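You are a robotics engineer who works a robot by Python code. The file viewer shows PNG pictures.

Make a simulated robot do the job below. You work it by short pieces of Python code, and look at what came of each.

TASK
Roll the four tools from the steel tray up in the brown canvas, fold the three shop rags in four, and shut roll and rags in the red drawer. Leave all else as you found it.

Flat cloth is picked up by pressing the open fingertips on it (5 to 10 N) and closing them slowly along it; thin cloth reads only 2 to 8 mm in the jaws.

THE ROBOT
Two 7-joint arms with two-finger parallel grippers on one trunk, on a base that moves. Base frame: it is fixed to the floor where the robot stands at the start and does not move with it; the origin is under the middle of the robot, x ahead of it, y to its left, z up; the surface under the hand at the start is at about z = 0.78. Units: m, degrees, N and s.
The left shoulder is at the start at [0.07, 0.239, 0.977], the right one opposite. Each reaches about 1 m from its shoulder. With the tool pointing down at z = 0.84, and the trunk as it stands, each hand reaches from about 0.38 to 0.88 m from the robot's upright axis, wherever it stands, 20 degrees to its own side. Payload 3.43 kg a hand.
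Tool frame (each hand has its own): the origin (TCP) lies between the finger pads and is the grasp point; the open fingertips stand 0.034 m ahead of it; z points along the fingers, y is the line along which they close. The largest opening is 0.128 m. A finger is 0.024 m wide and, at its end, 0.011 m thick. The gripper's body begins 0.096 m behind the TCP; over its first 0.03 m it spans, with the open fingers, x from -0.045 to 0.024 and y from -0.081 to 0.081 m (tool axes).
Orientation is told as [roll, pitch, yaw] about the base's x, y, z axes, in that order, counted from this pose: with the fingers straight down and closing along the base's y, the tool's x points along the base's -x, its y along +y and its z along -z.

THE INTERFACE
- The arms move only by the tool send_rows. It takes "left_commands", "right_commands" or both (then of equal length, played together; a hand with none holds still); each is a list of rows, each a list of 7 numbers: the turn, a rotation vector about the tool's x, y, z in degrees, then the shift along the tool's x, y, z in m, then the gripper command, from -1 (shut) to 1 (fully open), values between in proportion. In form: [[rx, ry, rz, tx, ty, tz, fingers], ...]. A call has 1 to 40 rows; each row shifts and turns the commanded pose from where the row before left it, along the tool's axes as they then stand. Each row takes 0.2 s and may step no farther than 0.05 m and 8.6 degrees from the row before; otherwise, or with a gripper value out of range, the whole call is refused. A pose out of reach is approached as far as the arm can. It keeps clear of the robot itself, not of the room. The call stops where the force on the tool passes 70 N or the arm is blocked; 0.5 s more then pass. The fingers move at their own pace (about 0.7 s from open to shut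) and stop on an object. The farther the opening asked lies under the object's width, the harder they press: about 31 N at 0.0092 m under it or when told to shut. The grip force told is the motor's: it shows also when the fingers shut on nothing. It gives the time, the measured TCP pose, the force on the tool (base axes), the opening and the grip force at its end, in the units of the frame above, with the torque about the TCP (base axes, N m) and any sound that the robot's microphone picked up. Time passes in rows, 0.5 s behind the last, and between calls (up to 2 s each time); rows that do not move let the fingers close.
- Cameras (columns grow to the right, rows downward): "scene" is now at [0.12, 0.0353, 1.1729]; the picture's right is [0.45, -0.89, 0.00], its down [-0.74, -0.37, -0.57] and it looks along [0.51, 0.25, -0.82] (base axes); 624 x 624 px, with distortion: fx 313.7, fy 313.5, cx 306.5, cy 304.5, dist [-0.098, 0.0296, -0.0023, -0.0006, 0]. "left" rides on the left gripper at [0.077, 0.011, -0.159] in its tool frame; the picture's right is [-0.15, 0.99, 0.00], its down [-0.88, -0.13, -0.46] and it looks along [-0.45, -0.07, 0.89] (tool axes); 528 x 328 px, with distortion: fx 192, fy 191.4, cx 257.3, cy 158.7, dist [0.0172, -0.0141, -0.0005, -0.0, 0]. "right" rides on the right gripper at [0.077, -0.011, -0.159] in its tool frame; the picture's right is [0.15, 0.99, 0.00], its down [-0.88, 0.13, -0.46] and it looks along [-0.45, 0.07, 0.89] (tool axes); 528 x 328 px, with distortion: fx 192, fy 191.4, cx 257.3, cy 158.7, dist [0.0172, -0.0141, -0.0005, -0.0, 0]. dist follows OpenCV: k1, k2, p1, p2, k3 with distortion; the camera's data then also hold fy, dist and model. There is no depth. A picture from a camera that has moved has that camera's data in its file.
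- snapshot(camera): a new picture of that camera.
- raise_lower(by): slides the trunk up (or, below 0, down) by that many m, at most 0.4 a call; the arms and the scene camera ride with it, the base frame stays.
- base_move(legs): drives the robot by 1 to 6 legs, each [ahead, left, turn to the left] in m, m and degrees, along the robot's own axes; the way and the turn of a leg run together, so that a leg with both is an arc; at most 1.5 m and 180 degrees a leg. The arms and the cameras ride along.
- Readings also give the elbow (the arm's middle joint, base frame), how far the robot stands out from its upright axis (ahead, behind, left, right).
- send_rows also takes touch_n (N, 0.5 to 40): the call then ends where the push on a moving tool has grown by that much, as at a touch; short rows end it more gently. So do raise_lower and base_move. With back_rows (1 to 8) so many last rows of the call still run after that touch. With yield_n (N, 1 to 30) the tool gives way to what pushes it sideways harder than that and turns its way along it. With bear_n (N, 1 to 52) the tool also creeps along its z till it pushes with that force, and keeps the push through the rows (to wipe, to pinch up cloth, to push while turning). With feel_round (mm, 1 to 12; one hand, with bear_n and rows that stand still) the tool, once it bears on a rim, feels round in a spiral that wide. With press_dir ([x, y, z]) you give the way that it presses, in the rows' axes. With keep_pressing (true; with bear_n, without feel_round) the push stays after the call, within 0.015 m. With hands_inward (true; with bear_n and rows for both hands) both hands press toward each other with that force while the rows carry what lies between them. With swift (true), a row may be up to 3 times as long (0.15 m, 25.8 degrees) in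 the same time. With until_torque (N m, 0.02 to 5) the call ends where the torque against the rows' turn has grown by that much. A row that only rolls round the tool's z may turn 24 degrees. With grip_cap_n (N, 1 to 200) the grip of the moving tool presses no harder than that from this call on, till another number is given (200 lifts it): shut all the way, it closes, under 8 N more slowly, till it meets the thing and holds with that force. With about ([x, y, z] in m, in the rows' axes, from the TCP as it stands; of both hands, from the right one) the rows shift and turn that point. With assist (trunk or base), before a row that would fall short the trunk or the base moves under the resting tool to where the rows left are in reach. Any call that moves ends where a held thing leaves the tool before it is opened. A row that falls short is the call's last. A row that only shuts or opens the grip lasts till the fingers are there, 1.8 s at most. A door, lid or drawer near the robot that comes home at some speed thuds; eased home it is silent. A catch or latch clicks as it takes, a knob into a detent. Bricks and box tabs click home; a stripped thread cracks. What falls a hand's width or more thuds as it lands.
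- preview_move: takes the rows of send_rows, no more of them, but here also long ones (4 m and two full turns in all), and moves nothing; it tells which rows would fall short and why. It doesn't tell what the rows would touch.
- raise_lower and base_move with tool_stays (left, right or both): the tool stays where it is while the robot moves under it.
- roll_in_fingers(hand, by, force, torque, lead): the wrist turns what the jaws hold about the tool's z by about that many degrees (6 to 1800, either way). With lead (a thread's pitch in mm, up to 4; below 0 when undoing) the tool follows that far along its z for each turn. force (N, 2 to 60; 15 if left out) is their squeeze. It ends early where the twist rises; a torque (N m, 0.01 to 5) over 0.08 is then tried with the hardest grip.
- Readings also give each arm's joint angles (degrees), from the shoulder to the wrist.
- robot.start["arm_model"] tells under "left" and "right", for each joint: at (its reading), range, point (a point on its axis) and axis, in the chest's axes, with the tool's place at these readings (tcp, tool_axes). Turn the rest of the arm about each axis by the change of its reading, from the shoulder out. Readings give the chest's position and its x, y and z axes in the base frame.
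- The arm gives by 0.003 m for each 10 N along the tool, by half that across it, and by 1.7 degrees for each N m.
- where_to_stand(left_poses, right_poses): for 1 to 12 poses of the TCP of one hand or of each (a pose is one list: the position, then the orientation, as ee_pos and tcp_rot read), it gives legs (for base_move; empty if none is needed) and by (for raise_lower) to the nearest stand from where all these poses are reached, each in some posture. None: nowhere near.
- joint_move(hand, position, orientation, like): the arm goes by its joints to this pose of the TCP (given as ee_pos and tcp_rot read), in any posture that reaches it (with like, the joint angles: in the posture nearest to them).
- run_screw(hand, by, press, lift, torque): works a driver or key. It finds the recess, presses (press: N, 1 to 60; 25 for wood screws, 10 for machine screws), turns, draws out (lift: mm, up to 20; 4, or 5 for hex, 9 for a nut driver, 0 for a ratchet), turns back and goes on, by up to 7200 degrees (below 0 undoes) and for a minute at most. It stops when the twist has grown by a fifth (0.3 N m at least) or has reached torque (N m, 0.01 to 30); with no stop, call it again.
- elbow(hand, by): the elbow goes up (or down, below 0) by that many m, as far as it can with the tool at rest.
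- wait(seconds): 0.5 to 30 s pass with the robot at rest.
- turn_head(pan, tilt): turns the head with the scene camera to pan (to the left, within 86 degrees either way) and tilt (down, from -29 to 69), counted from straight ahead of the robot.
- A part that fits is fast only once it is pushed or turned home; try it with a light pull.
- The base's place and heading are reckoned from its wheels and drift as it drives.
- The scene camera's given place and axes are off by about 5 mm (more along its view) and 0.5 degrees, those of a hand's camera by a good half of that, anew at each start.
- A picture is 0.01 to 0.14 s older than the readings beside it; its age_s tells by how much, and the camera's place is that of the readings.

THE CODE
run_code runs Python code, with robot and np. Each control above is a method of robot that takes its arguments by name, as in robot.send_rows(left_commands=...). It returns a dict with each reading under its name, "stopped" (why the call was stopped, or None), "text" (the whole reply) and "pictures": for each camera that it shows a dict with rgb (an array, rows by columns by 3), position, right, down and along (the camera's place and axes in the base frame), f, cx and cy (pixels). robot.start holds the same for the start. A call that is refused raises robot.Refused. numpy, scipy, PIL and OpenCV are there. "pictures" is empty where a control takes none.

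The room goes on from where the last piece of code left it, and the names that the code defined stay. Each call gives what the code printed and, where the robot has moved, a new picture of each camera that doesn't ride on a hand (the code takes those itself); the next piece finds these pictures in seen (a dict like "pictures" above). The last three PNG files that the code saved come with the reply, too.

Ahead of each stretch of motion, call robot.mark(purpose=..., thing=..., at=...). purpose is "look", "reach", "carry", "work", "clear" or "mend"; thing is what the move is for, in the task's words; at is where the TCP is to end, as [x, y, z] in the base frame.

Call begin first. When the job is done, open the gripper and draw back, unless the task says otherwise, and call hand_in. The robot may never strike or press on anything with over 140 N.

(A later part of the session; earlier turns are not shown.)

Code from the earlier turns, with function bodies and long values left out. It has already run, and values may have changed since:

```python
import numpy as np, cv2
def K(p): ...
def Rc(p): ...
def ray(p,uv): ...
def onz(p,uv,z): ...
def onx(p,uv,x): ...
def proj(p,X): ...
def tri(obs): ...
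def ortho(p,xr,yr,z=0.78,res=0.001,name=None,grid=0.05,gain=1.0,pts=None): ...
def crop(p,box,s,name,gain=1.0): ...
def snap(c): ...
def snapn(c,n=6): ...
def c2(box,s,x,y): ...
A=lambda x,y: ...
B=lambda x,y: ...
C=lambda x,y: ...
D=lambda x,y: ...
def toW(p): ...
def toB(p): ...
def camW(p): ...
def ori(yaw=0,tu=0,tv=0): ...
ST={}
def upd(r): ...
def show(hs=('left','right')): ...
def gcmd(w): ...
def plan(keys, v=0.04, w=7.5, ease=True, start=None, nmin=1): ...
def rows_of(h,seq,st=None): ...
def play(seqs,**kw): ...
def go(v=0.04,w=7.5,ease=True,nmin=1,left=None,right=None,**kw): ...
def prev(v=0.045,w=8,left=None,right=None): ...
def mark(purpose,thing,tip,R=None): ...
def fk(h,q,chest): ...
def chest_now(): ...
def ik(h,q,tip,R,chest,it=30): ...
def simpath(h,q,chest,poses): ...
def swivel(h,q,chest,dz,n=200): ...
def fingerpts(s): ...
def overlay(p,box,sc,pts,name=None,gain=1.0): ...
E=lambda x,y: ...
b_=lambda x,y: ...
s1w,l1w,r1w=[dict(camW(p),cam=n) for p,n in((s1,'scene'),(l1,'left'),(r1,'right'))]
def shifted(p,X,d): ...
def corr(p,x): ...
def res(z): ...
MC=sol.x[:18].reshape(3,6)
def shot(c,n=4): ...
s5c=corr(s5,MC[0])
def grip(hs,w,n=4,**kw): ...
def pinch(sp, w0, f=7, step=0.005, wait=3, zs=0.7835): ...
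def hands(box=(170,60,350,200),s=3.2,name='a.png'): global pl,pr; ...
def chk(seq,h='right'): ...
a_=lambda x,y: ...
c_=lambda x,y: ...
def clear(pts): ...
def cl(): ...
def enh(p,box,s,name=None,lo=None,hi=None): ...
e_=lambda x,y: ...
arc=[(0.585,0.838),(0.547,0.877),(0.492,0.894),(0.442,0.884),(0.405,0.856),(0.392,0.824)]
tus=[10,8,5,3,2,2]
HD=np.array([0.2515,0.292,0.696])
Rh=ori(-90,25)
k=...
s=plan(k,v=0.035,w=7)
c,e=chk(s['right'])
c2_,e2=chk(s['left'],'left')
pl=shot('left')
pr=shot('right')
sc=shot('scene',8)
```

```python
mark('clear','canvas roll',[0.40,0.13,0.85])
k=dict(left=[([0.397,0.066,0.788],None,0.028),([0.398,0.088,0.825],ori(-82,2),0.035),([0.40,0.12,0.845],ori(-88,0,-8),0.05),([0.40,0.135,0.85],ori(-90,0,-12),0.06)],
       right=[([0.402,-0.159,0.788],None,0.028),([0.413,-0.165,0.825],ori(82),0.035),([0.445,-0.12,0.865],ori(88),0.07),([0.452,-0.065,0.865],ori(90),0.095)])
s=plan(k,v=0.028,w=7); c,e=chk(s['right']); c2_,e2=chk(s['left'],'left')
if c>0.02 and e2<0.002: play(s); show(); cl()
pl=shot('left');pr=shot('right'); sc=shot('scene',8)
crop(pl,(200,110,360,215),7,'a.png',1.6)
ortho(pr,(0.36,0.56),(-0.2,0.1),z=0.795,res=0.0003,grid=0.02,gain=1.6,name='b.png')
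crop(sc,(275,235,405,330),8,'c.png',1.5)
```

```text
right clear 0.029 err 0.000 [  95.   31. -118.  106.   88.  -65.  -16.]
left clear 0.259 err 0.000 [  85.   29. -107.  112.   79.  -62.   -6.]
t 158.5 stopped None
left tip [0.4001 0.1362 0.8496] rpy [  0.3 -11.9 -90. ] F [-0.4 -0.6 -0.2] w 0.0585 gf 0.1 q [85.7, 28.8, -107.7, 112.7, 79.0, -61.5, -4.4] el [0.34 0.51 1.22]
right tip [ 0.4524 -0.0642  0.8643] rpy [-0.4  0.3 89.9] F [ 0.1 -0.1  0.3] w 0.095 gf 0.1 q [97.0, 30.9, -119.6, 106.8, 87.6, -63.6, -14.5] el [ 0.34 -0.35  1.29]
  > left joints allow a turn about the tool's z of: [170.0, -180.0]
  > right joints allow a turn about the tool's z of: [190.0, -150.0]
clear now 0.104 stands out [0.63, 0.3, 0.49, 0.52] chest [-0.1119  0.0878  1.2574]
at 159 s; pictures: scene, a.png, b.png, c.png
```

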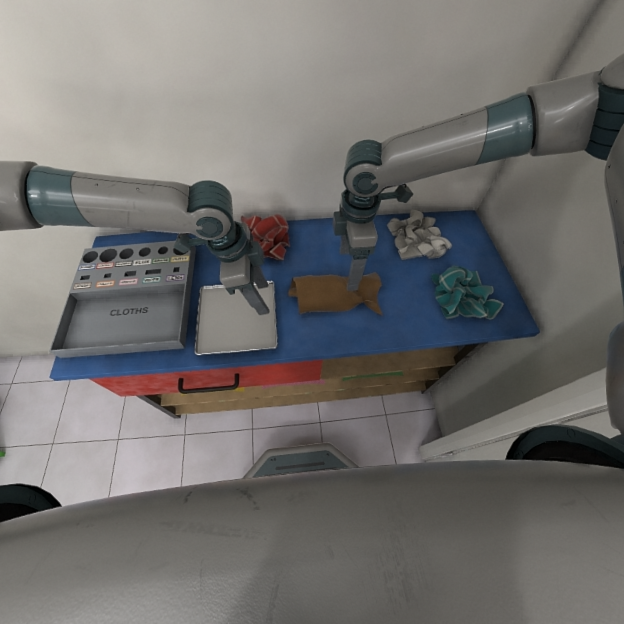

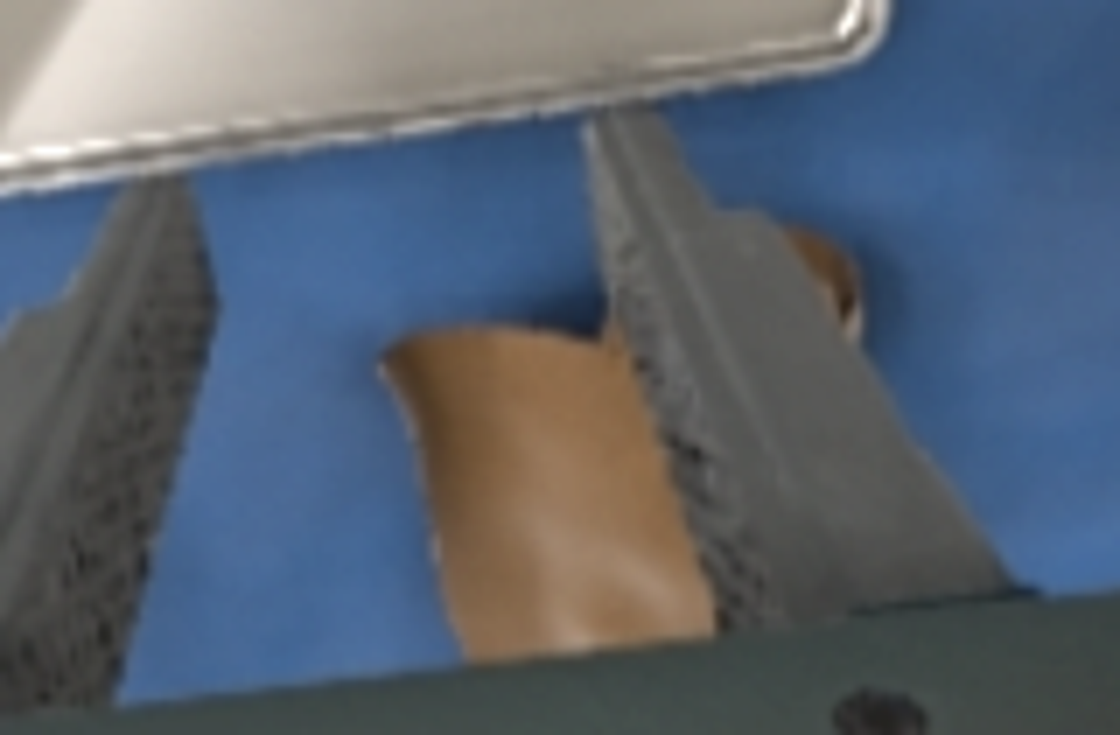

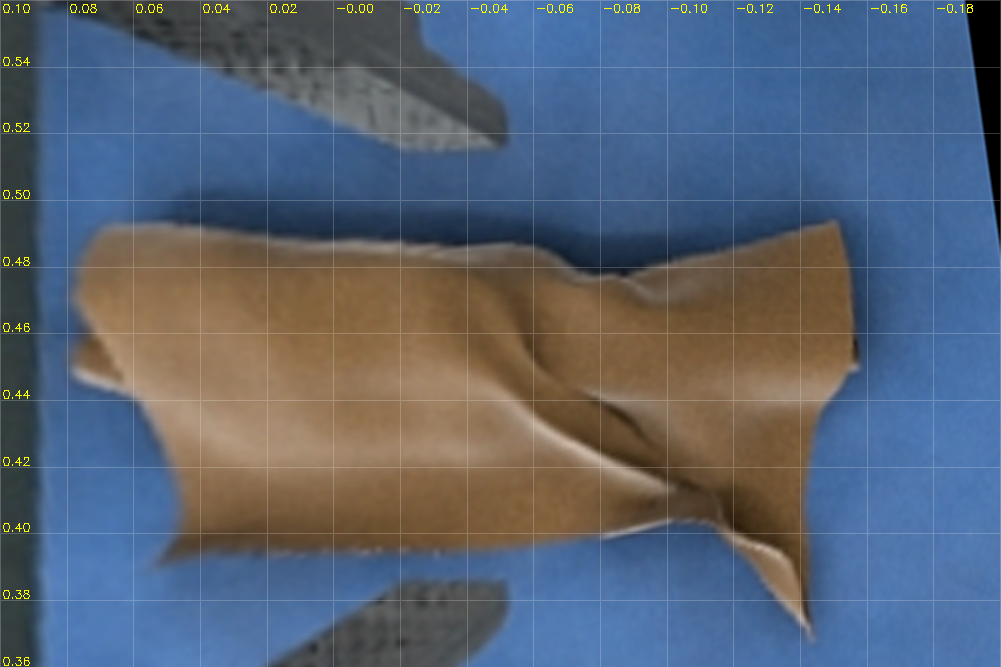

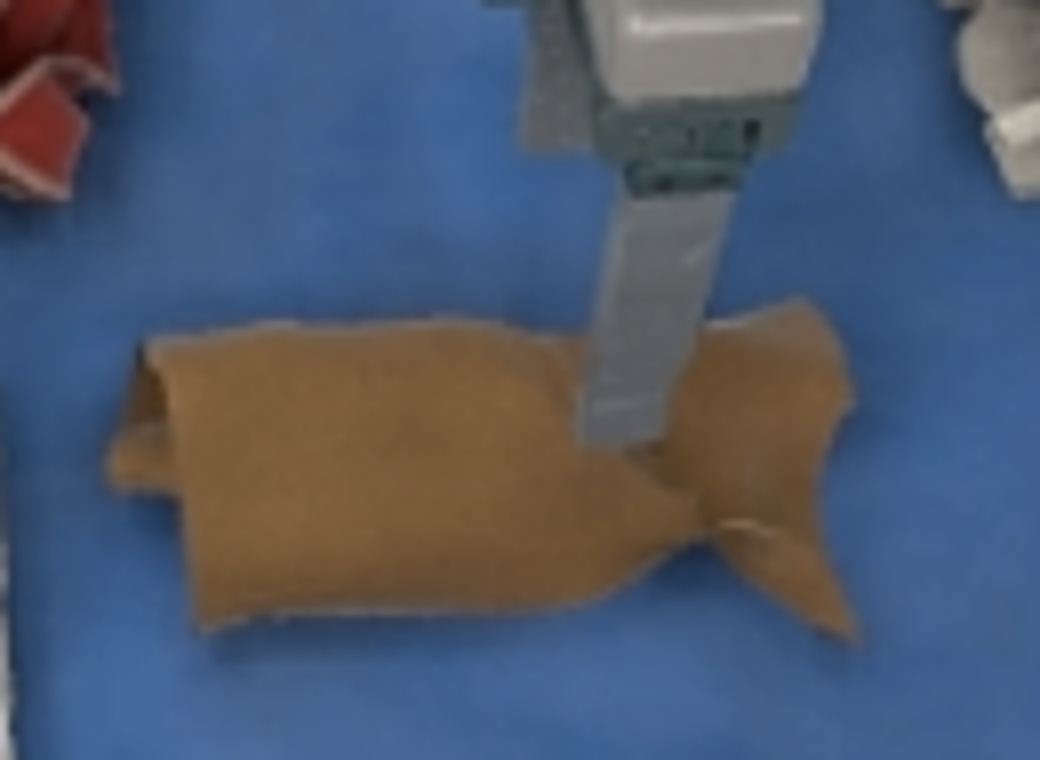

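```python
crop(sc,(80,345,340,415),4.5,'a.png',1.5)
print(onx(s5c,[(321,361),(321,379),(93,378),(121,395)],0.277))
print(onx(corr(s1w,MC[0]),[D(570,847),D(577,904)],0.277))
for v_,tl,pull,te in[(0.30,20,0.24,0),(0.33,20,0.24,0),(0.33,15,0.28,0),(0.33,15,0.28,10)]:
    Rh=ori(-90,tl); H=np.array([0.2515,v_,0.696])
    prev(left=[([0.30,0.26,0.85],ori(-90,0),0.035),([0.225,v_,0.79],ori(-90,5),0.035),(H-0.04*Rh[:,2],Rh,0.03),(H+0.012*Rh[:,2],Rh,None),(H+[-pull/2,0,-0.012],ori(-90,(tl+te)/2),None),(H+[-pull,0,-0.012],ori(-90,te),None)])
```

```text
[[0.277  0.0152 0.7461]
 [0.277  0.0086 0.6071]
 [0.277  0.5542 0.7495]
 [0.277  0.5608 0.6042]]
[[0.277  0.0079 0.7586]
 [0.277  0.0091 0.6079]]
15 rows: every row is in reach
15 rows: every row is in reach
15 rows: left hand would fall short: row 14, 15 (row 14: joint 4 at its end (1 is at the shoulder); short by 0.012 m and 1.0 degrees; the last pose is in reach with the trunk moved by 0.05 m; with assist the robot looks for a place from which the rows are in reach)
16 rows: left hand would fall short: row 15 (row 15: joint 4 at its end (1 is at the shoulder); short by 0.011 m and 0.0 degrees; the last pose is in reach with the trunk moved by 0.05 m; with assist the robot looks for a place from which the rows are in reach)
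at 159 s; pictures: scene, a.png
```

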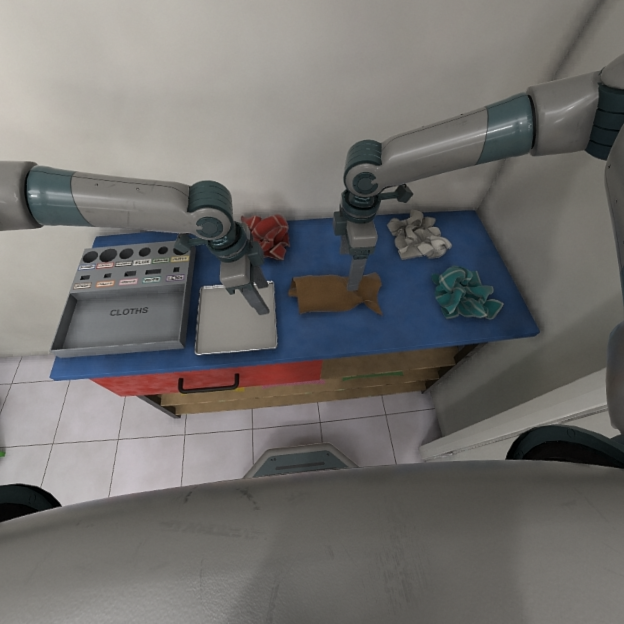

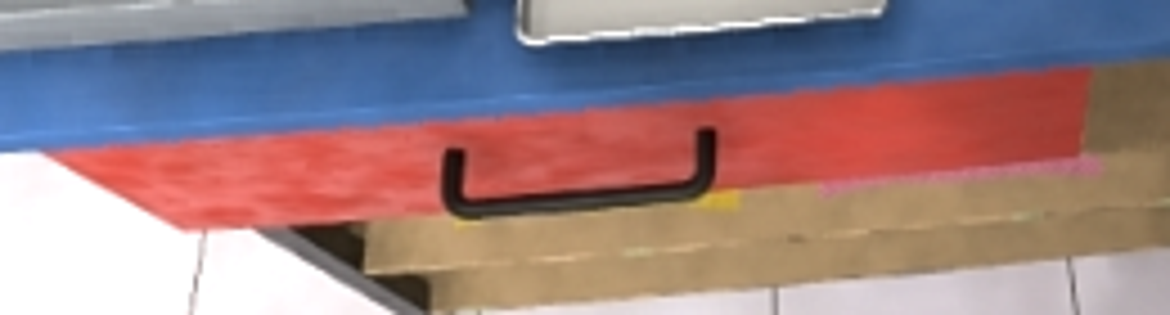

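```python
Rh=ori(-90,20); HD=np.array([0.2515,0.305,0.694])
mark('reach','red drawer handle',HD+0.012*Rh[:,2],Rh)
go(left=[([0.31,0.24,0.85],ori(-90,0),0.04),([0.232,0.30,0.80],ori(-90,4),0.032),(HD-0.04*Rh[:,2],Rh,0.03)],v=0.04); show(['left'])
pl=shot('left'); sc=shot('scene',4)
overlay(pl,(160,30,360,220),5,[HD,HD+[0,0.04,0],HD+[0,-0.06,0]],'a.png',1.5)
overlay(sc,(150,330,280,420),8,[HD,HD+[0,0.04,0],HD+[0,-0.06,0]],'b.png',1.5)
```

```text
t 161.1 stopped None
left tip [0.2381 0.3039 0.7305] rpy [ 19.7  -0.2 -90. ] F [ 0.6 -0.3  0.2] w 0.0308 gf 0.2 q [62.6, 45.1, -124.0, 140.1, 15.7, -82.7, 21.9] el [0.23 0.61 1.09]
  > left joints allow a turn about the tool's z of: [210.0, -260.0]
at 161 s; pictures: scene, a.png, b.png
```

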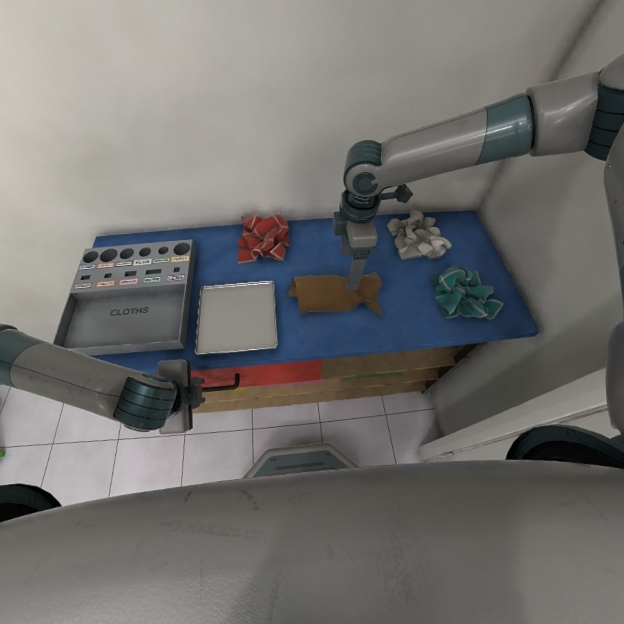

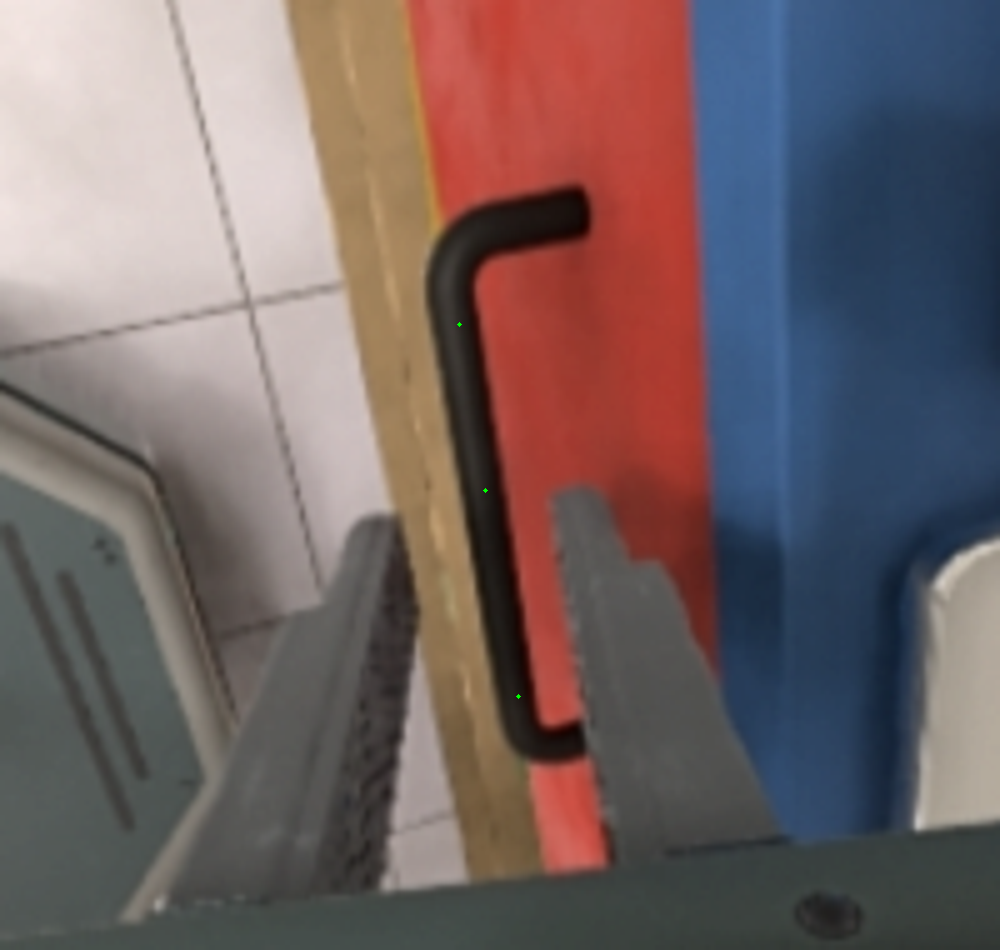

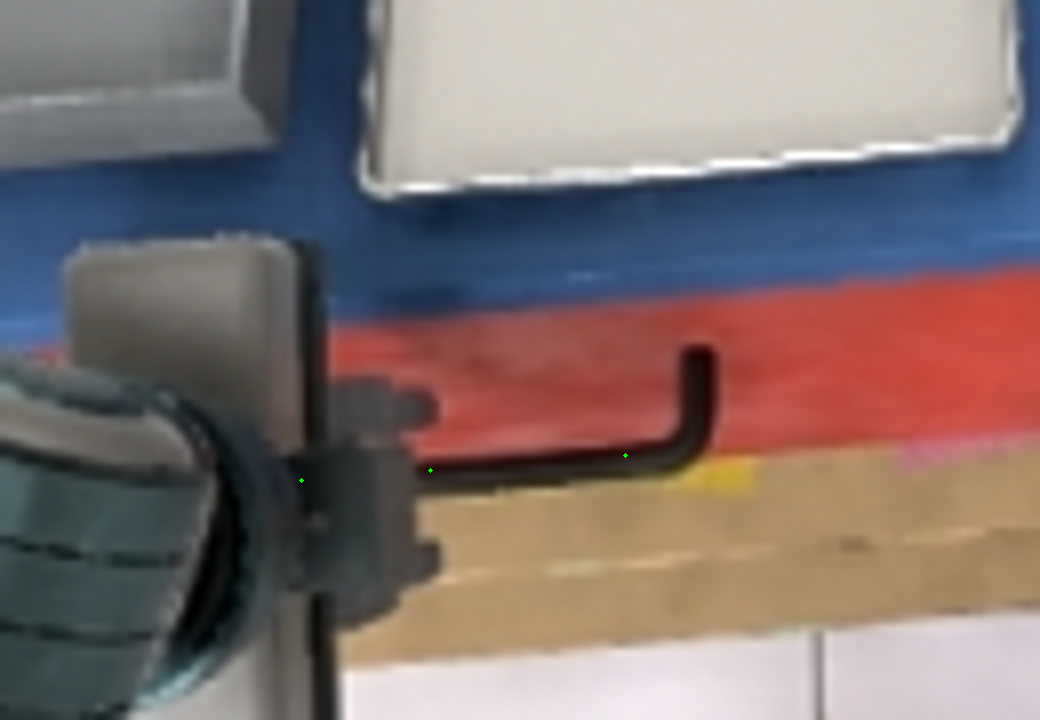

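```python
HD=np.array([0.2505,0.305,0.695]); t=HD+0.014*Rh[:,2]
s=plan({'left':[(HD-0.01*Rh[:,2],Rh,0.025),(t,Rh,0.025)]},v=0.016)['left']+[(t,Rh,w_) for w_ in(0.017,0.009,0,0)]
play({'left':s}); show(['left'])
if 0.006<ST['left']['w']<0.016:
    mark('work','pull the red drawer open',t+[-0.24,0,0],Rh)
    t=ST['left']['tip']
    go(left=[(t+[-0.025,0,0],None,0)],v=0.005,ease=False,touch_n=40); show(['left'])
```

```text
t 163.9 stopped None
left tip [0.2559 0.305  0.6829] rpy [ 20.3  -0.3 -89.6] F [3.  0.8 2. ] w 0.0118 gf 31.4 q [59.2, 44.0, -123.6, 131.6, 13.0, -76.9, 21.3] el [0.22 0.61 1.08]
  > left joints allow a turn about the tool's z of: [210.0, -260.0]
t 165.4 stopped None
left tip [0.2385 0.305  0.6829] rpy [ 21.3  -0.1 -89.4] F [16.2 -1.2 -0.2] w 0.0118 gf 31.3 q [57.3, 43.9, -124.9, 133.6, 9.2, -80.0, 23.3] el [0.21 0.61 1.06]
  > left joints allow a turn about the tool's z of: [210.0, -260.0]
at 165 s; pictures: scene
```

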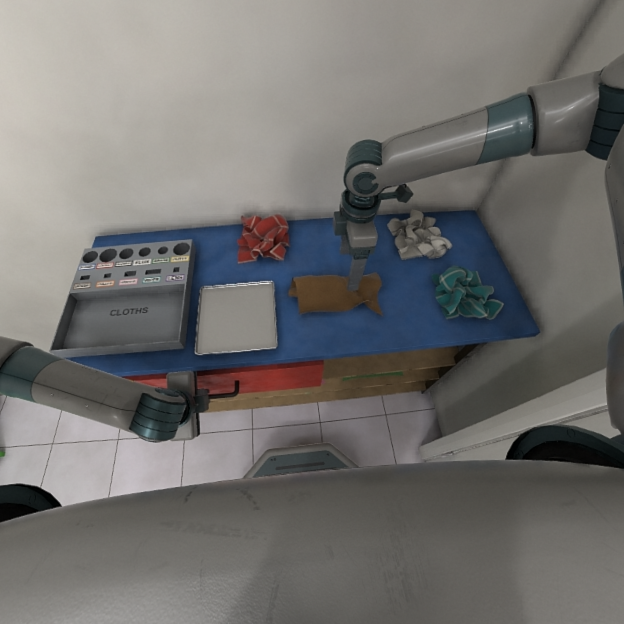

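```python
bar=ST['left']['tip']-0.014*ST['left']['R'][:,2]; print(bar)
def hpose(u,tl): R=ori(-90,tl); return (np.array([u,bar[1],bar[2]])+0.014*R[:,2],R,0)
go(left=[hpose(0.14,12),hpose(0.05,4)],v=0.018); show(['left'])
pl=shot('left'); sc=shot('scene',4)
crop(pl,(0,0,528,328),2.2,'a.png',1.3); crop(sc,(40,330,380,520),3.4,'b.png',1.3)
```

```text
[0.2334 0.305  0.696 ]
t 168.3 stopped None
left tip [0.0506 0.3042 0.6839] rpy [  4.1  -0.5 -89.6] F [16.7 -5.6 -5.2] w 0.0118 gf 31.2 q [41.0, 46.2, -123.4, 143.5, 10.1, -87.5, 22.5] el [0.14 0.62 1.01]
  > left joints allow a turn about the tool's z of: [210.0, -270.0]
at 168 s; pictures: scene, a.png, b.png
```

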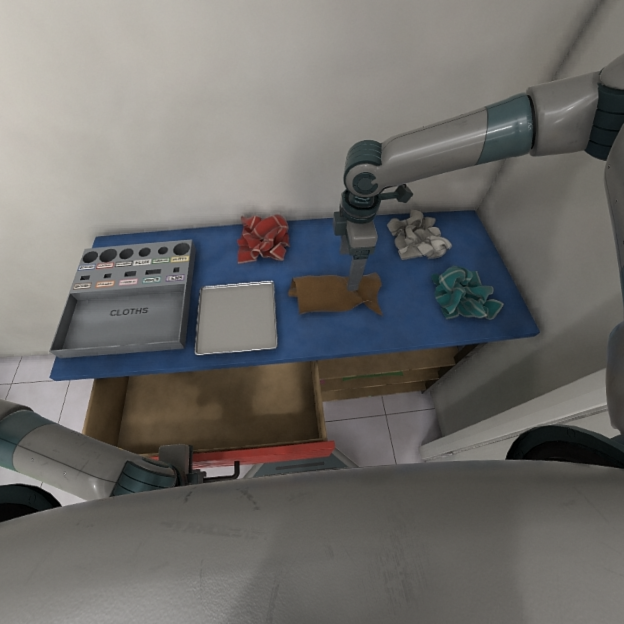

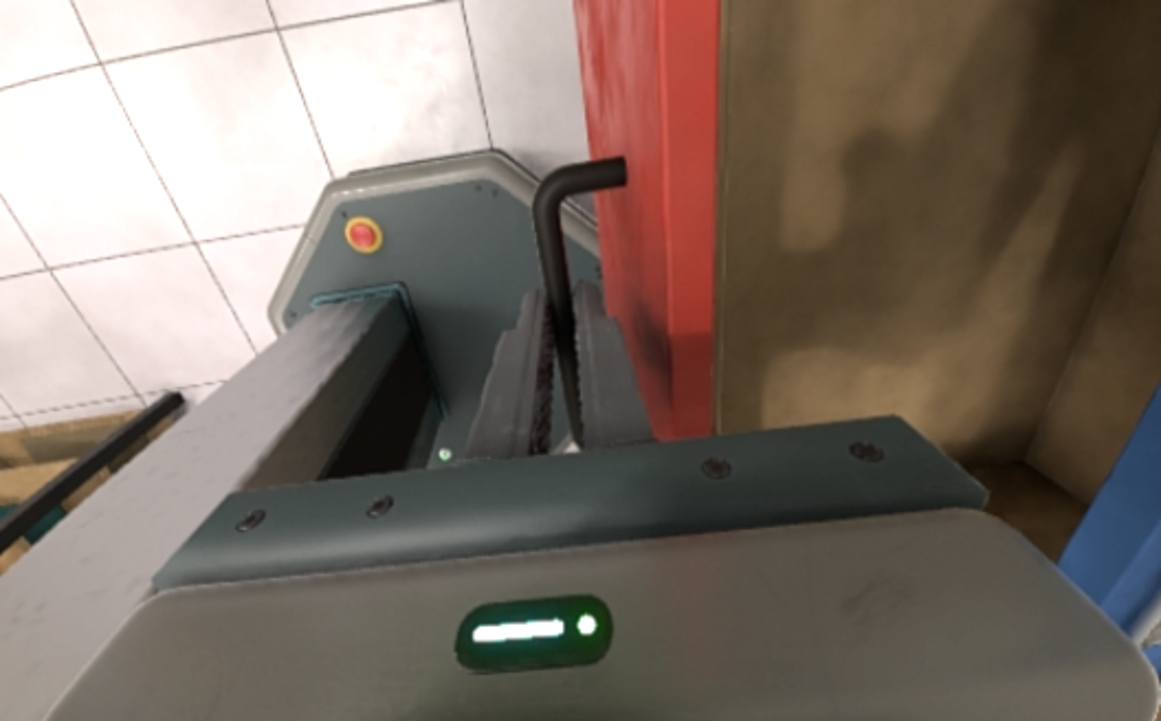

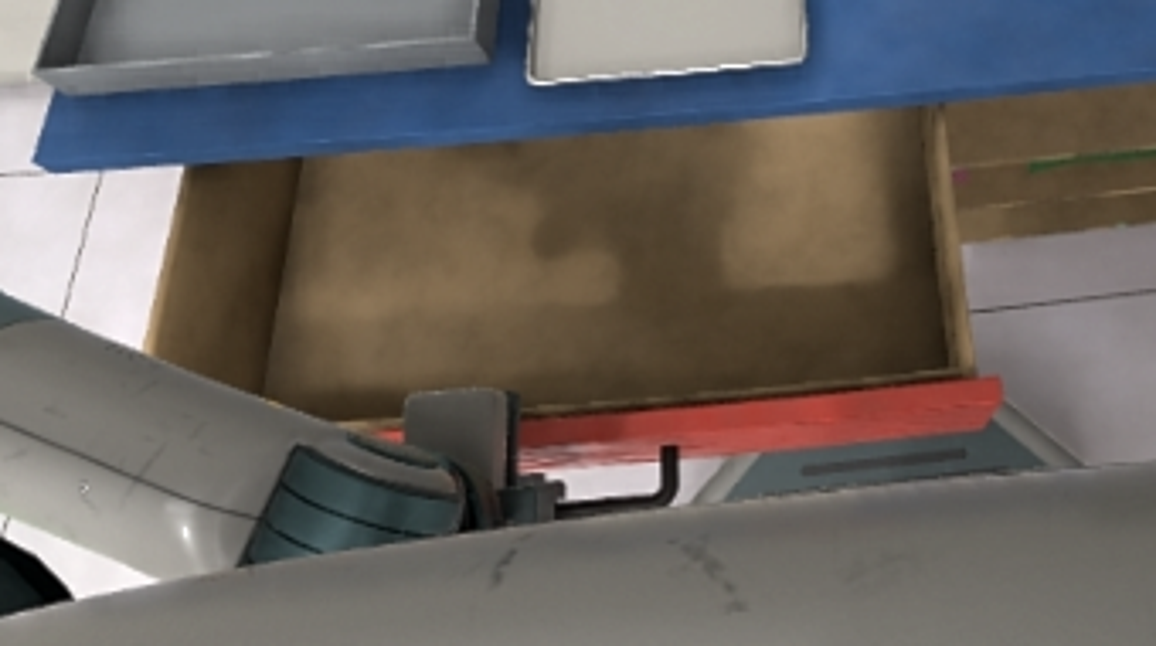

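```python
g_=lambda x,y:c2((40,330),3.4,x,y)
for z in(0.615,0.625,0.635): print(z,'floor L',onz(sc,[g_(300,160),g_(264,400)],z)[:,:2].round(3).tolist(),'floor R',onz(sc,[g_(918,110),g_(948,366)],z)[:,:2].round(3).tolist(),'back',onz(pl,[E(1025,463),E(1161,130)],z)[:,:2].round(3).tolist())
for z in(0.73,0.745): print(z,'top L',onz(sc,[g_(190,168),g_(152,352)],z)[:,:2].round(3).tolist(),'top R',onz(sc,[g_(932,110),g_(958,366)],z)[:,:2].round(3).tolist(),'front',onz(pl,[E(728,20),E(718,420)],z)[:,:2].round(3).tolist(),onz(sc,[g_(530,408),g_(945,368)],z)[:,:2].round(3).tolist())
```

```text
0.615 floor L [[0.326, 0.545], [0.139, 0.541]] floor R [[0.327, 0.035], [0.125, 0.033]] back [[0.438, 0.059], [0.437, 0.332]]
0.625 floor L [[0.322, 0.539], [0.138, 0.535]] floor R [[0.324, 0.035], [0.124, 0.033]] back [[0.423, 0.071], [0.422, 0.334]]
0.635 floor L [[0.318, 0.534], [0.136, 0.53]] floor R [[0.32, 0.036], [0.122, 0.034]] back [[0.408, 0.084], [0.407, 0.336]]
0.73 top L [[0.282, 0.561], [0.156, 0.559]] top R [[0.283, 0.031], [0.109, 0.033]] front [[0.107, 0.401], [0.108, 0.26]] [[0.107, 0.304], [0.109, 0.041]]
0.745 top L [[0.277, 0.551], [0.153, 0.549]] top R [[0.278, 0.032], [0.107, 0.034]] front [[0.101, 0.399], [0.102, 0.273]] [[0.105, 0.299], [0.107, 0.042]]
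at 168 s; pictures: none, as the robot has not moved
```

```python
prev(left=[hpose(0.02,14),hpose(-0.015,20)],v=0.01)
prev(left=[hpose(0.02,20),hpose(-0.015,30)],v=0.01)
prev(left=[hpose(0.02,4),hpose(-0.015,4)],v=0.01)
```

```text
8 rows: left hand would fall short: row 2 (row 2: joint 4 at its end (1 is at the shoulder); short by 0.009 m and 3.0 degrees; another posture of the arm reaches the last pose; with assist the robot looks for a place from which the rows are in reach)
8 rows: every row is in reach
7 rows: left hand would fall short: row 3, 5, 7 (row 3: joint 4 at its end (1 is at the shoulder); short by 0.01 m and 0.0 degrees; the last pose is in reach with the trunk moved by 0.05 m; with assist the robot looks for a place from which the rows are in reach)
at 168 s; pictures: scene
```

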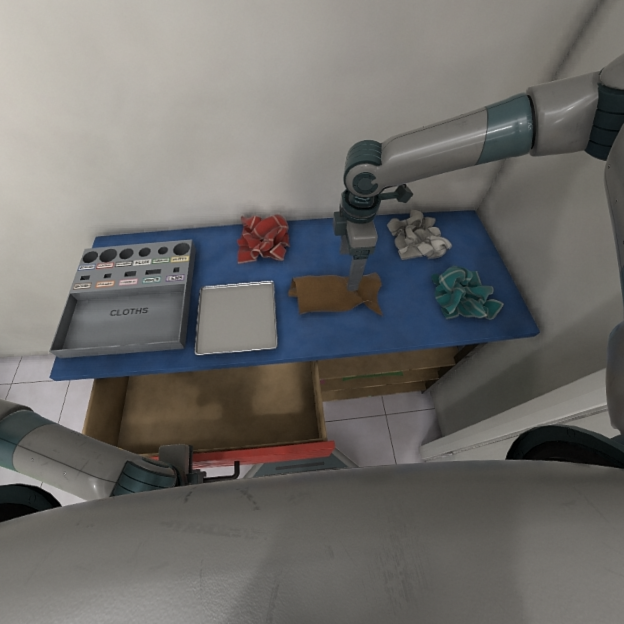

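```python
e=hpose(-0.012,28)
ex=[(e[0],e[1],0.025),(e[0]-0.04*e[1][:,2],e[1],0.027),([-0.03,0.42,0.745],ori(-90,20,10),0.04),([0.02,0.48,0.80],ori(-90,8,10),0.05),([0.22,0.38,0.84],ori(-90,0,0),0.07),([0.42,0.1,0.87],ori(-90,0,0),0.085)]
prev(left=[hpose(0.02,19),e]+ex,v=0.03)
ex2=[(e[0],e[1],0.025),(e[0]-0.04*e[1][:,2],e[1],0.027),([-0.03,0.40,0.745],ori(-90,20,-10),0.04),([0.0,0.44,0.795],ori(-90,8,-20),0.05),([0.22,0.36,0.84],ori(-90,0,-10),0.07),([0.42,0.1,0.87],ori(-90,0,0),0.085)]
prev(left=[hpose(0.02,19),e]+ex2,v=0.03)
for ex_ in(ex,ex2):
    s=plan(dict(left=[hpose(0.02,19),e]+ex_),v=0.03)['left']; q=ST['left']['q']
    for i,(a,b,_) in enumerate(s):
        q,er,pts=ik('left',q,a,b,chest_now())
        if i%3==0: print(a.round(3),round(er,3),q.round(),pts[3].round(2),pts[5].round(2))
    print()
```

```text
32 rows: left hand would fall short: row 6, 7, 8, 9, 10, 11, 12, 13, 14, 15, 16, 17, 18, 19, 20, 21, 22, 23, 24, 25, 26, 27, 28, 29, 30 (row 6: joint 4 at its end (1 is at the shoulder); short by 0.019 m and 2.0 degrees; another posture of the arm reaches the last pose; with assist the robot looks for a place from which the rows are in reach)
31 rows: left hand would fall short: row 6, 7, 8, 9, 10, 11, 12, 13, 14, 15, 16, 17, 18, 19, 20, 21, 22, 23, 24, 25, 26, 27, 28 (row 6: joint 4 at its end (1 is at the shoulder); short by 0.022 m and 2.0 degrees; another posture of the arm reaches the last pose; with assist the robot looks for a place from which the rows are in reach)
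[0.046 0.305 0.683] 0.005 [  38.   46. -125.  143.    3.  -90.   24.] [0.13 0.62 1.  ] [0.01 0.31 0.95]
[-0.005  0.305  0.684] 0.0 [  21.   41. -135.  138.  -35. -108.   27.] [0.05 0.59 0.93] [-0.13  0.31  0.92]
[-0.028  0.339  0.731] 0.02 [  18.   45. -137.  143.  -40. -114.   23.] [0.03 0.62 0.95] [-0.15  0.33  0.96]
[-0.029  0.429  0.749] 0.062 [  26.   59. -140.  143.  -32. -107.   22.] [0.03 0.68 1.03] [-0.12  0.39  0.96]
[0.015 0.479 0.797] 0.165 [  51.   86. -137.  143.   -4.  -84.    3.] [-0.02  0.75  1.21] [-0.02  0.49  0.99]
[0.093 0.458 0.82 ] 0.143 [  67.   86. -122.  143.   32.  -78.   -8.] [-0.    0.75  1.22] [0.11 0.49 1.04]
[0.168 0.416 0.832] 0.066 [  75.   73. -114.  143.   52.  -77.   -7.] [0.1  0.73 1.21] [0.19 0.43 1.08]
[0.239 0.365 0.843] 0.0 [  79.   61. -109.  142.   63.  -77.   -5.] [0.18 0.69 1.2 ] [0.24 0.36 1.11]
[0.3   0.303 0.853] 0.0 [  81.   49. -106.  133.   70.  -78.   -3.] [0.25 0.63 1.2 ] [0.3  0.3  1.12]
[0.352 0.233 0.862] 0.0 [  83.   37. -103.  123.   75.  -79.   -2.] [0.31 0.56 1.2 ] [0.35 0.23 1.13]
[0.395 0.156 0.867] 0.0 [  83.   26. -101.  112.   79.  -80.   -2.] [0.35 0.48 1.2 ] [0.4  0.16 1.14]
[0.42 0.1  0.87] 0.0 [ 83.  18. -99. 103.  81. -80.  -4.] [0.37 0.43 1.2 ] [0.42 0.1  1.14]

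[0.046 0.305 0.683] 0.005 [  38.   46. -125.  143.    3.  -90.   24.] [0.13 0.62 1.  ] [0.01 0.31 0.95]
[-0.005  0.305  0.684] 0.0 [  21.   41. -135.  138.  -35. -108.   27.] [0.05 0.59 0.93] [-0.13  0.31  0.92]
[-0.028  0.336  0.732] 0.019 [  22.   48. -143.  143.  -43. -107.   27.] [0.04 0.63 0.97] [-0.15  0.35  0.96]
[-0.027  0.413  0.755] 0.035 [  39.   82. -146.  143.  -42.  -58.   26.] [-0.02  0.75  1.18] [-0.11  0.48  0.99]
[0.023 0.437 0.806] 0.062 [  36.  102. -112.  143.   18.  -30.  -16.] [-0.09  0.75  1.3 ] [-0.01  0.55  1.04]
[0.103 0.414 0.823] 0.085 [ 41.  93. -94. 143.  44. -49. -22.] [-0.04  0.76  1.25] [0.1  0.52 1.06]
[0.182 0.381 0.834] 0.036 [ 51.  78. -86. 143.  59. -67. -19.] [0.05 0.74 1.18] [0.19 0.45 1.09]
[0.254 0.336 0.846] 0.0 [ 58.  63. -83. 139.  68. -79. -15.] [0.15 0.69 1.14] [0.26 0.38 1.11]
[0.315 0.276 0.856] 0.0 [ 64.  49. -82. 130.  71. -86. -11.] [0.23 0.63 1.13] [0.32 0.3  1.12]
[0.366 0.206 0.864] 0.0 [ 67.  35. -82. 119.  73. -91.  -8.] [0.29 0.55 1.12] [0.37 0.22 1.13]
[0.407 0.129 0.869] 0.0 [ 70.  23. -83. 108.  73. -94.  -7.] [0.34 0.46 1.12] [0.41 0.13 1.14]
at 168 s; pictures: scene
```

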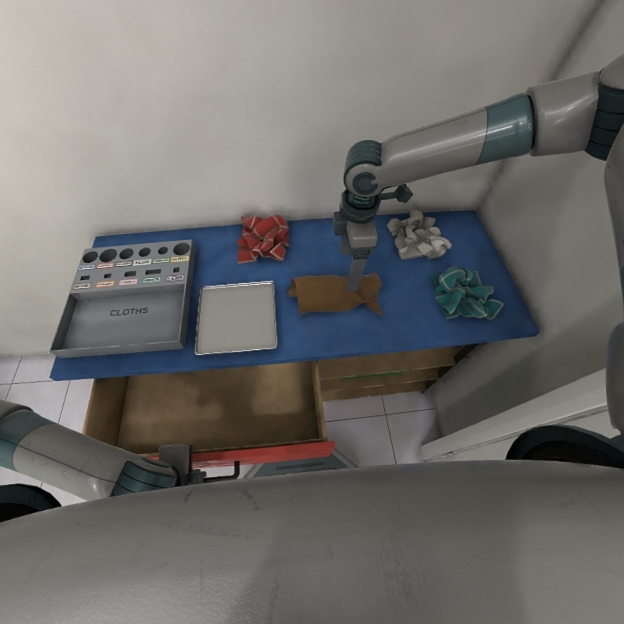

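```python
mark('work','pull the red drawer open',[-0.012,0.305,0.683])
upd(robot.raise_lower(by=0.06,tool_stays='left')); show(['left'])
r=go(left=[hpose(-0.016,4)],v=0.005,ease=False,touch_n=22); show(['left'])
```

```text
t 169.9 stopped None
left tip [0.0502 0.3043 0.684 ] rpy [  4.   -0.4 -89.6] F [14.5 -4.8 -4. ] w 0.0118 gf 31.4 q [38.5, 44.6, -123.8, 133.6, 8.3, -79.9, 22.2] el [0.14 0.61 1.05]
t 173.1 stopped None
left tip [-0.0142  0.3041  0.684 ] rpy [  3.9  -0.5 -89.8] F [ 16.2 -10.4  -2.8] w 0.0118 gf 30.8 q [28.1, 45.3, -123.1, 134.7, -1.1, -84.2, 22.7] el [0.09 0.61 1.03]
  > left joints allow a turn about the tool's z of: [210.0, -270.0]
at 173 s; pictures: scene
```

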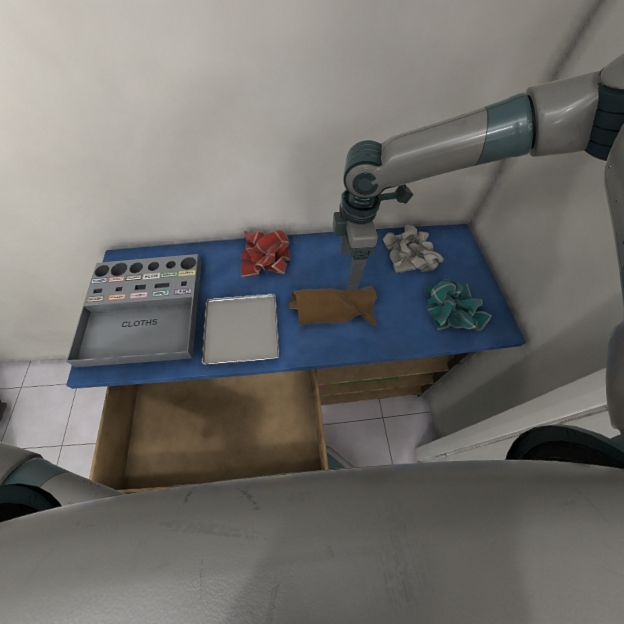

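```python
mark('reach','canvas roll',[0.461,-0.025,0.786])
t=ST['left']['tip']; R=ST['left']['R']
play({'left':[(t+[0.002,0,0],R,0.02),(t+[0.003,-0.001,0],R,0.026)]})
upd(robot.raise_lower(by=0.09)); show()
k=dict(left=[([0.03,0.295,0.80],ori(-90,3),0.035),([0.24,0.18,0.84],ori(-90),0.06),([0.42,0.01,0.855],ori(-90),0.072),([0.461,-0.025,0.83],ori(-92),0.072)],
       right=[([0.46,-0.08,1.01],ori(90),0.09),([0.50,-0.17,0.98],ori(85),0.07),([0.52,-0.2,0.96],ori(80),0.06),([0.52,-0.2,0.955],ori(80),0.06)])
s=plan(k,v=0.042,w=7); c,e=chk(s['right']); c2_,e2=chk(s['left'],'left')
if c>0.02 and e2<0.002: play(s); show(); cl()
pl=shot('left'); ortho(pl,(0.36,0.56),(-0.2,0.1),z=0.795,res=0.0003,grid=0.02,gain=1.6,name='b.png')
```

```text
t 176.4 stopped None
left tip [-0.0198  0.3072  0.7738] rpy [  2.8   0.4 -91. ] F [ 0.4 -0.4  0.2] w 0.0258 gf 0.1 q [28.6, 44.8, -123.6, 134.7, 0.6, -84.9, 21.7] el [0.09 0.61 1.12]
right tip [ 0.4523 -0.0639  1.0135] rpy [-0.3  0.3 89.9] F [0.8 0.1 0.6] w 0.095 gf 0.0 q [96.7, 30.9, -119.4, 106.5, 87.6, -63.8, -14.8] el [ 0.34 -0.35  1.44]
right clear 0.059 err 0.000 [  91.   39. -121.   89.   91.  -60.  -31.]
left clear 0.199 err 0.000 [ 61.  -4. -95.  62.  65. -75. -22.]
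t 181.0 stopped None
left tip [ 0.4608 -0.0249  0.8299] rpy [  0.2   0.2 -92. ] F [-0.2 -0.1 -0.1] w 0.0718 gf 0.0 q [61.0, -3.4, -94.3, 63.7, 64.0, -75.6, -20.8] el [0.32 0.27 1.2 ]
right tip [ 0.5195 -0.2005  0.9557] rpy [ 0.3 -0.3 80.1] F [-0.4  0.2  0.5] w 0.06 gf 0.0 q [90.8, 40.0, -120.4, 90.0, 90.9, -59.9, -30.2] el [ 0.3 -0.4  1.4]
  > left joints allow a turn about the tool's z of: [150.0, -210.0]
  > right joints allow a turn about the tool's z of: [200.0, -140.0]
clear now 0.053 stands out [0.7, 0.3, 0.3, 0.58] chest [-0.1111  0.0858  1.4079]
at 181 s; pictures: scene, b.png
```

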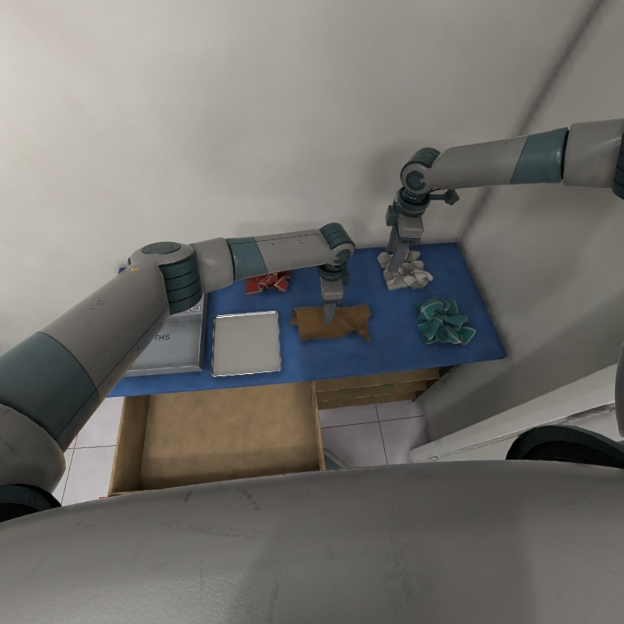

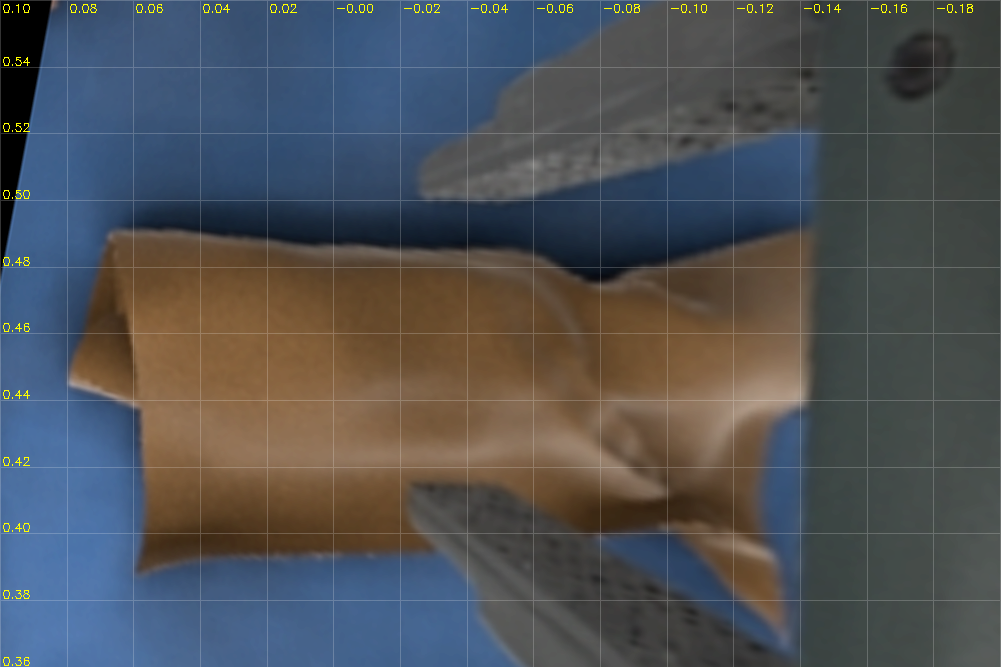

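```python
go(left=[([0.456,-0.028,0.812],ori(-92),0.077)],v=0.012)
r=go(left=[([0.456,-0.028,0.7835],ori(-92),0.077)],v=0.005,ease=False,touch_n=3); show(['left'])
if ST['left']['tip'][2]<0.788:
    t=ST['left']['tip']+[0,0,0.0005]
    play({'left':[(t+[0.003*min(i+1,4)/4,0,0],ori(-92),w_) for i,w_ in enumerate([0.070,0.063,0.056,0.049,0.042,0.035,0.035])]},grip_cap_n=16); show(['left'])
pl=shot('left'); ortho(pl,(0.36,0.56),(-0.2,0.1),z=0.795,res=0.0003,grid=0.02,gain=1.6,name='b.png')
sc=shot('scene',8); crop(sc,(280,285,390,360),9,'c.png',1.5)
```

```text
t 183.9 stopped None
left tip [ 0.4569 -0.0283  0.7833] rpy [  0.4   0.3 -92.1] F [ 0.  -0.1 -0.1] w 0.0756 gf 0.1 q [57.2, -6.0, -95.2, 56.2, 61.9, -71.6, -23.9] el [0.3  0.25 1.18]
  > left joints allow a turn about the tool's z of: [150.0, -210.0]
t 187.0 stopped None
left tip [ 0.4593 -0.0277  0.7843] rpy [ -0.3  -0.3 -91.5] F [-1.3 -0.2  0.4] w 0.0353 gf 2.1 q [57.2, -5.9, -94.4, 55.5, 62.7, -71.4, -24.8] el [0.31 0.25 1.18]
  > left joints allow a turn about the tool's z of: [150.0, -210.0]
at 187 s; pictures: scene, b.png, c.png
```

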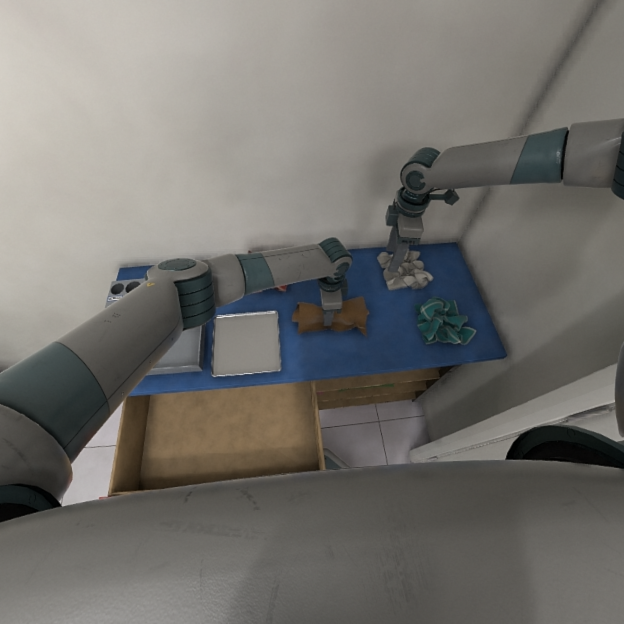

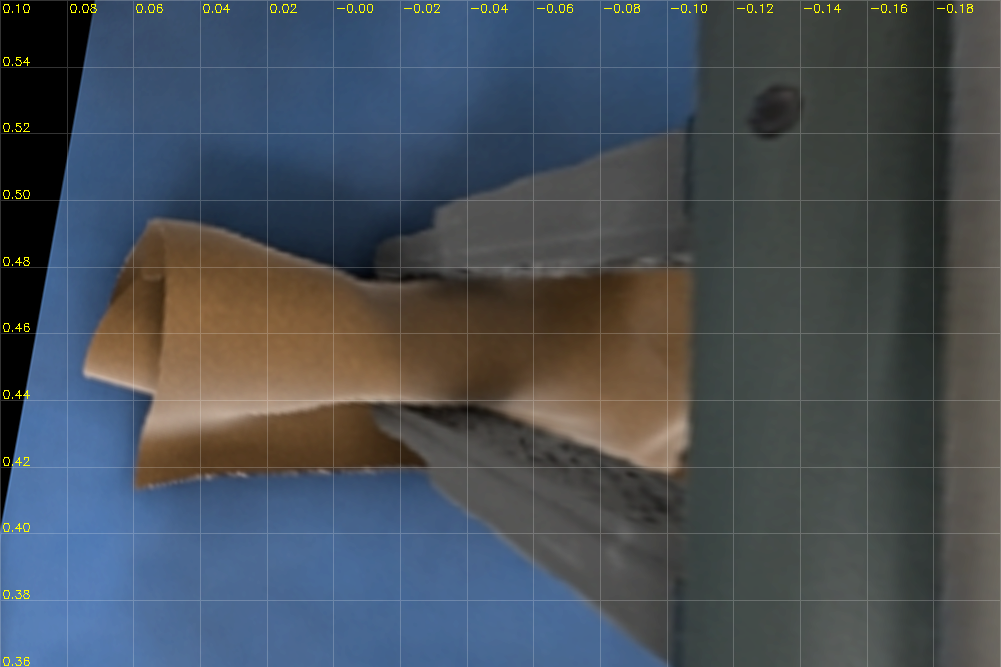

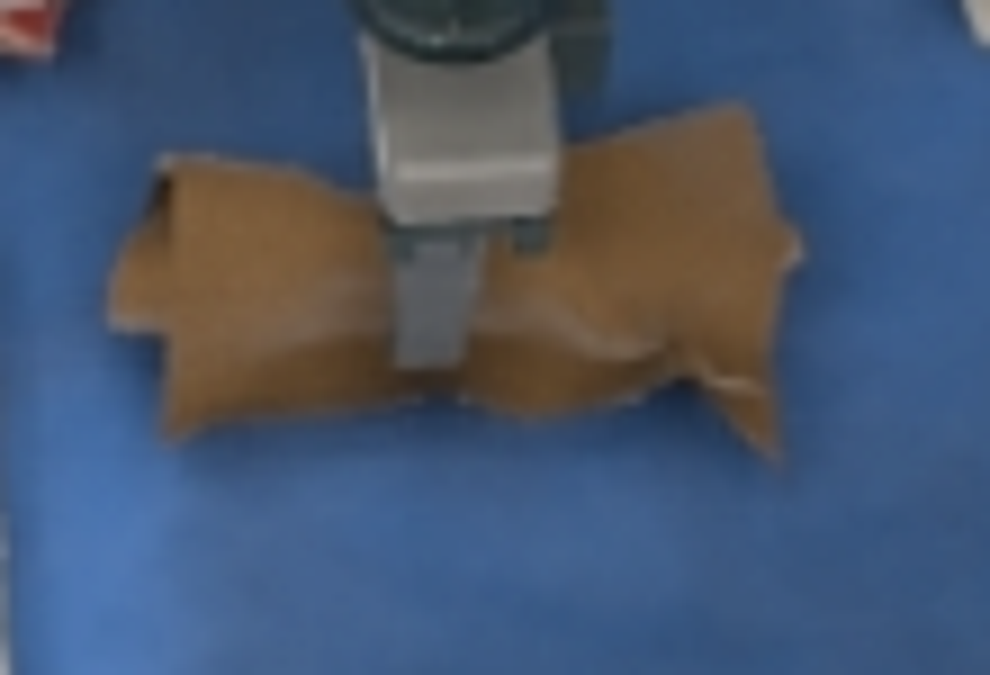

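```python
t=ST['left']['tip']
play({'left':[(t,ori(-92),w_) for w_ in (0.030,0.025,0.021,0.021)]},grip_cap_n=16); show(['left'])
if ST['left']['w']>0.024 and ST['left']['gf']>9:
    mark('carry','canvas roll',[0.235,0.40,0.62],ori(-90,20))
    go(left=[([0.459,-0.028,0.815],ori(-91),None),([0.445,-0.015,0.85],ori(-90),None)],v=0.018); show(['left'])
pl=shot('left'); crop(pl,(170,30,350,215),5,'a.png',1.6)
pr=shot('right'); crop(pr,(170,100,370,220),5,'b.png',1.4)
sc=shot('scene',8); crop(sc,(275,280,385,355),9,'c.png',1.5)
```

```text
t 188.1 stopped None
left tip [ 0.4592 -0.0277  0.7847] rpy [ -0.1   0.  -92.1] F [-1.2 -0.2  2.8] w 0.0319 gf 15.3 q [57.2, -6.1, -94.6, 55.5, 62.5, -71.6, -25.0] el [0.31 0.25 1.18]
  > left joints allow a turn about the tool's z of: [150.0, -210.0]
t 190.0 stopped None
left tip [ 0.4452 -0.0154  0.8498] rpy [  0.4   0.2 -90.1] F [ 0.1 -0.5 -1.1] w 0.0281 gf 15.1 q [61.9, -0.4, -94.0, 71.8, 63.3, -78.2, -14.4] el [0.33 0.29 1.2 ]
  > left joints allow a turn about the tool's z of: [160.0, -210.0]
at 190 s; pictures: scene, a.png, b.png, c.png
```

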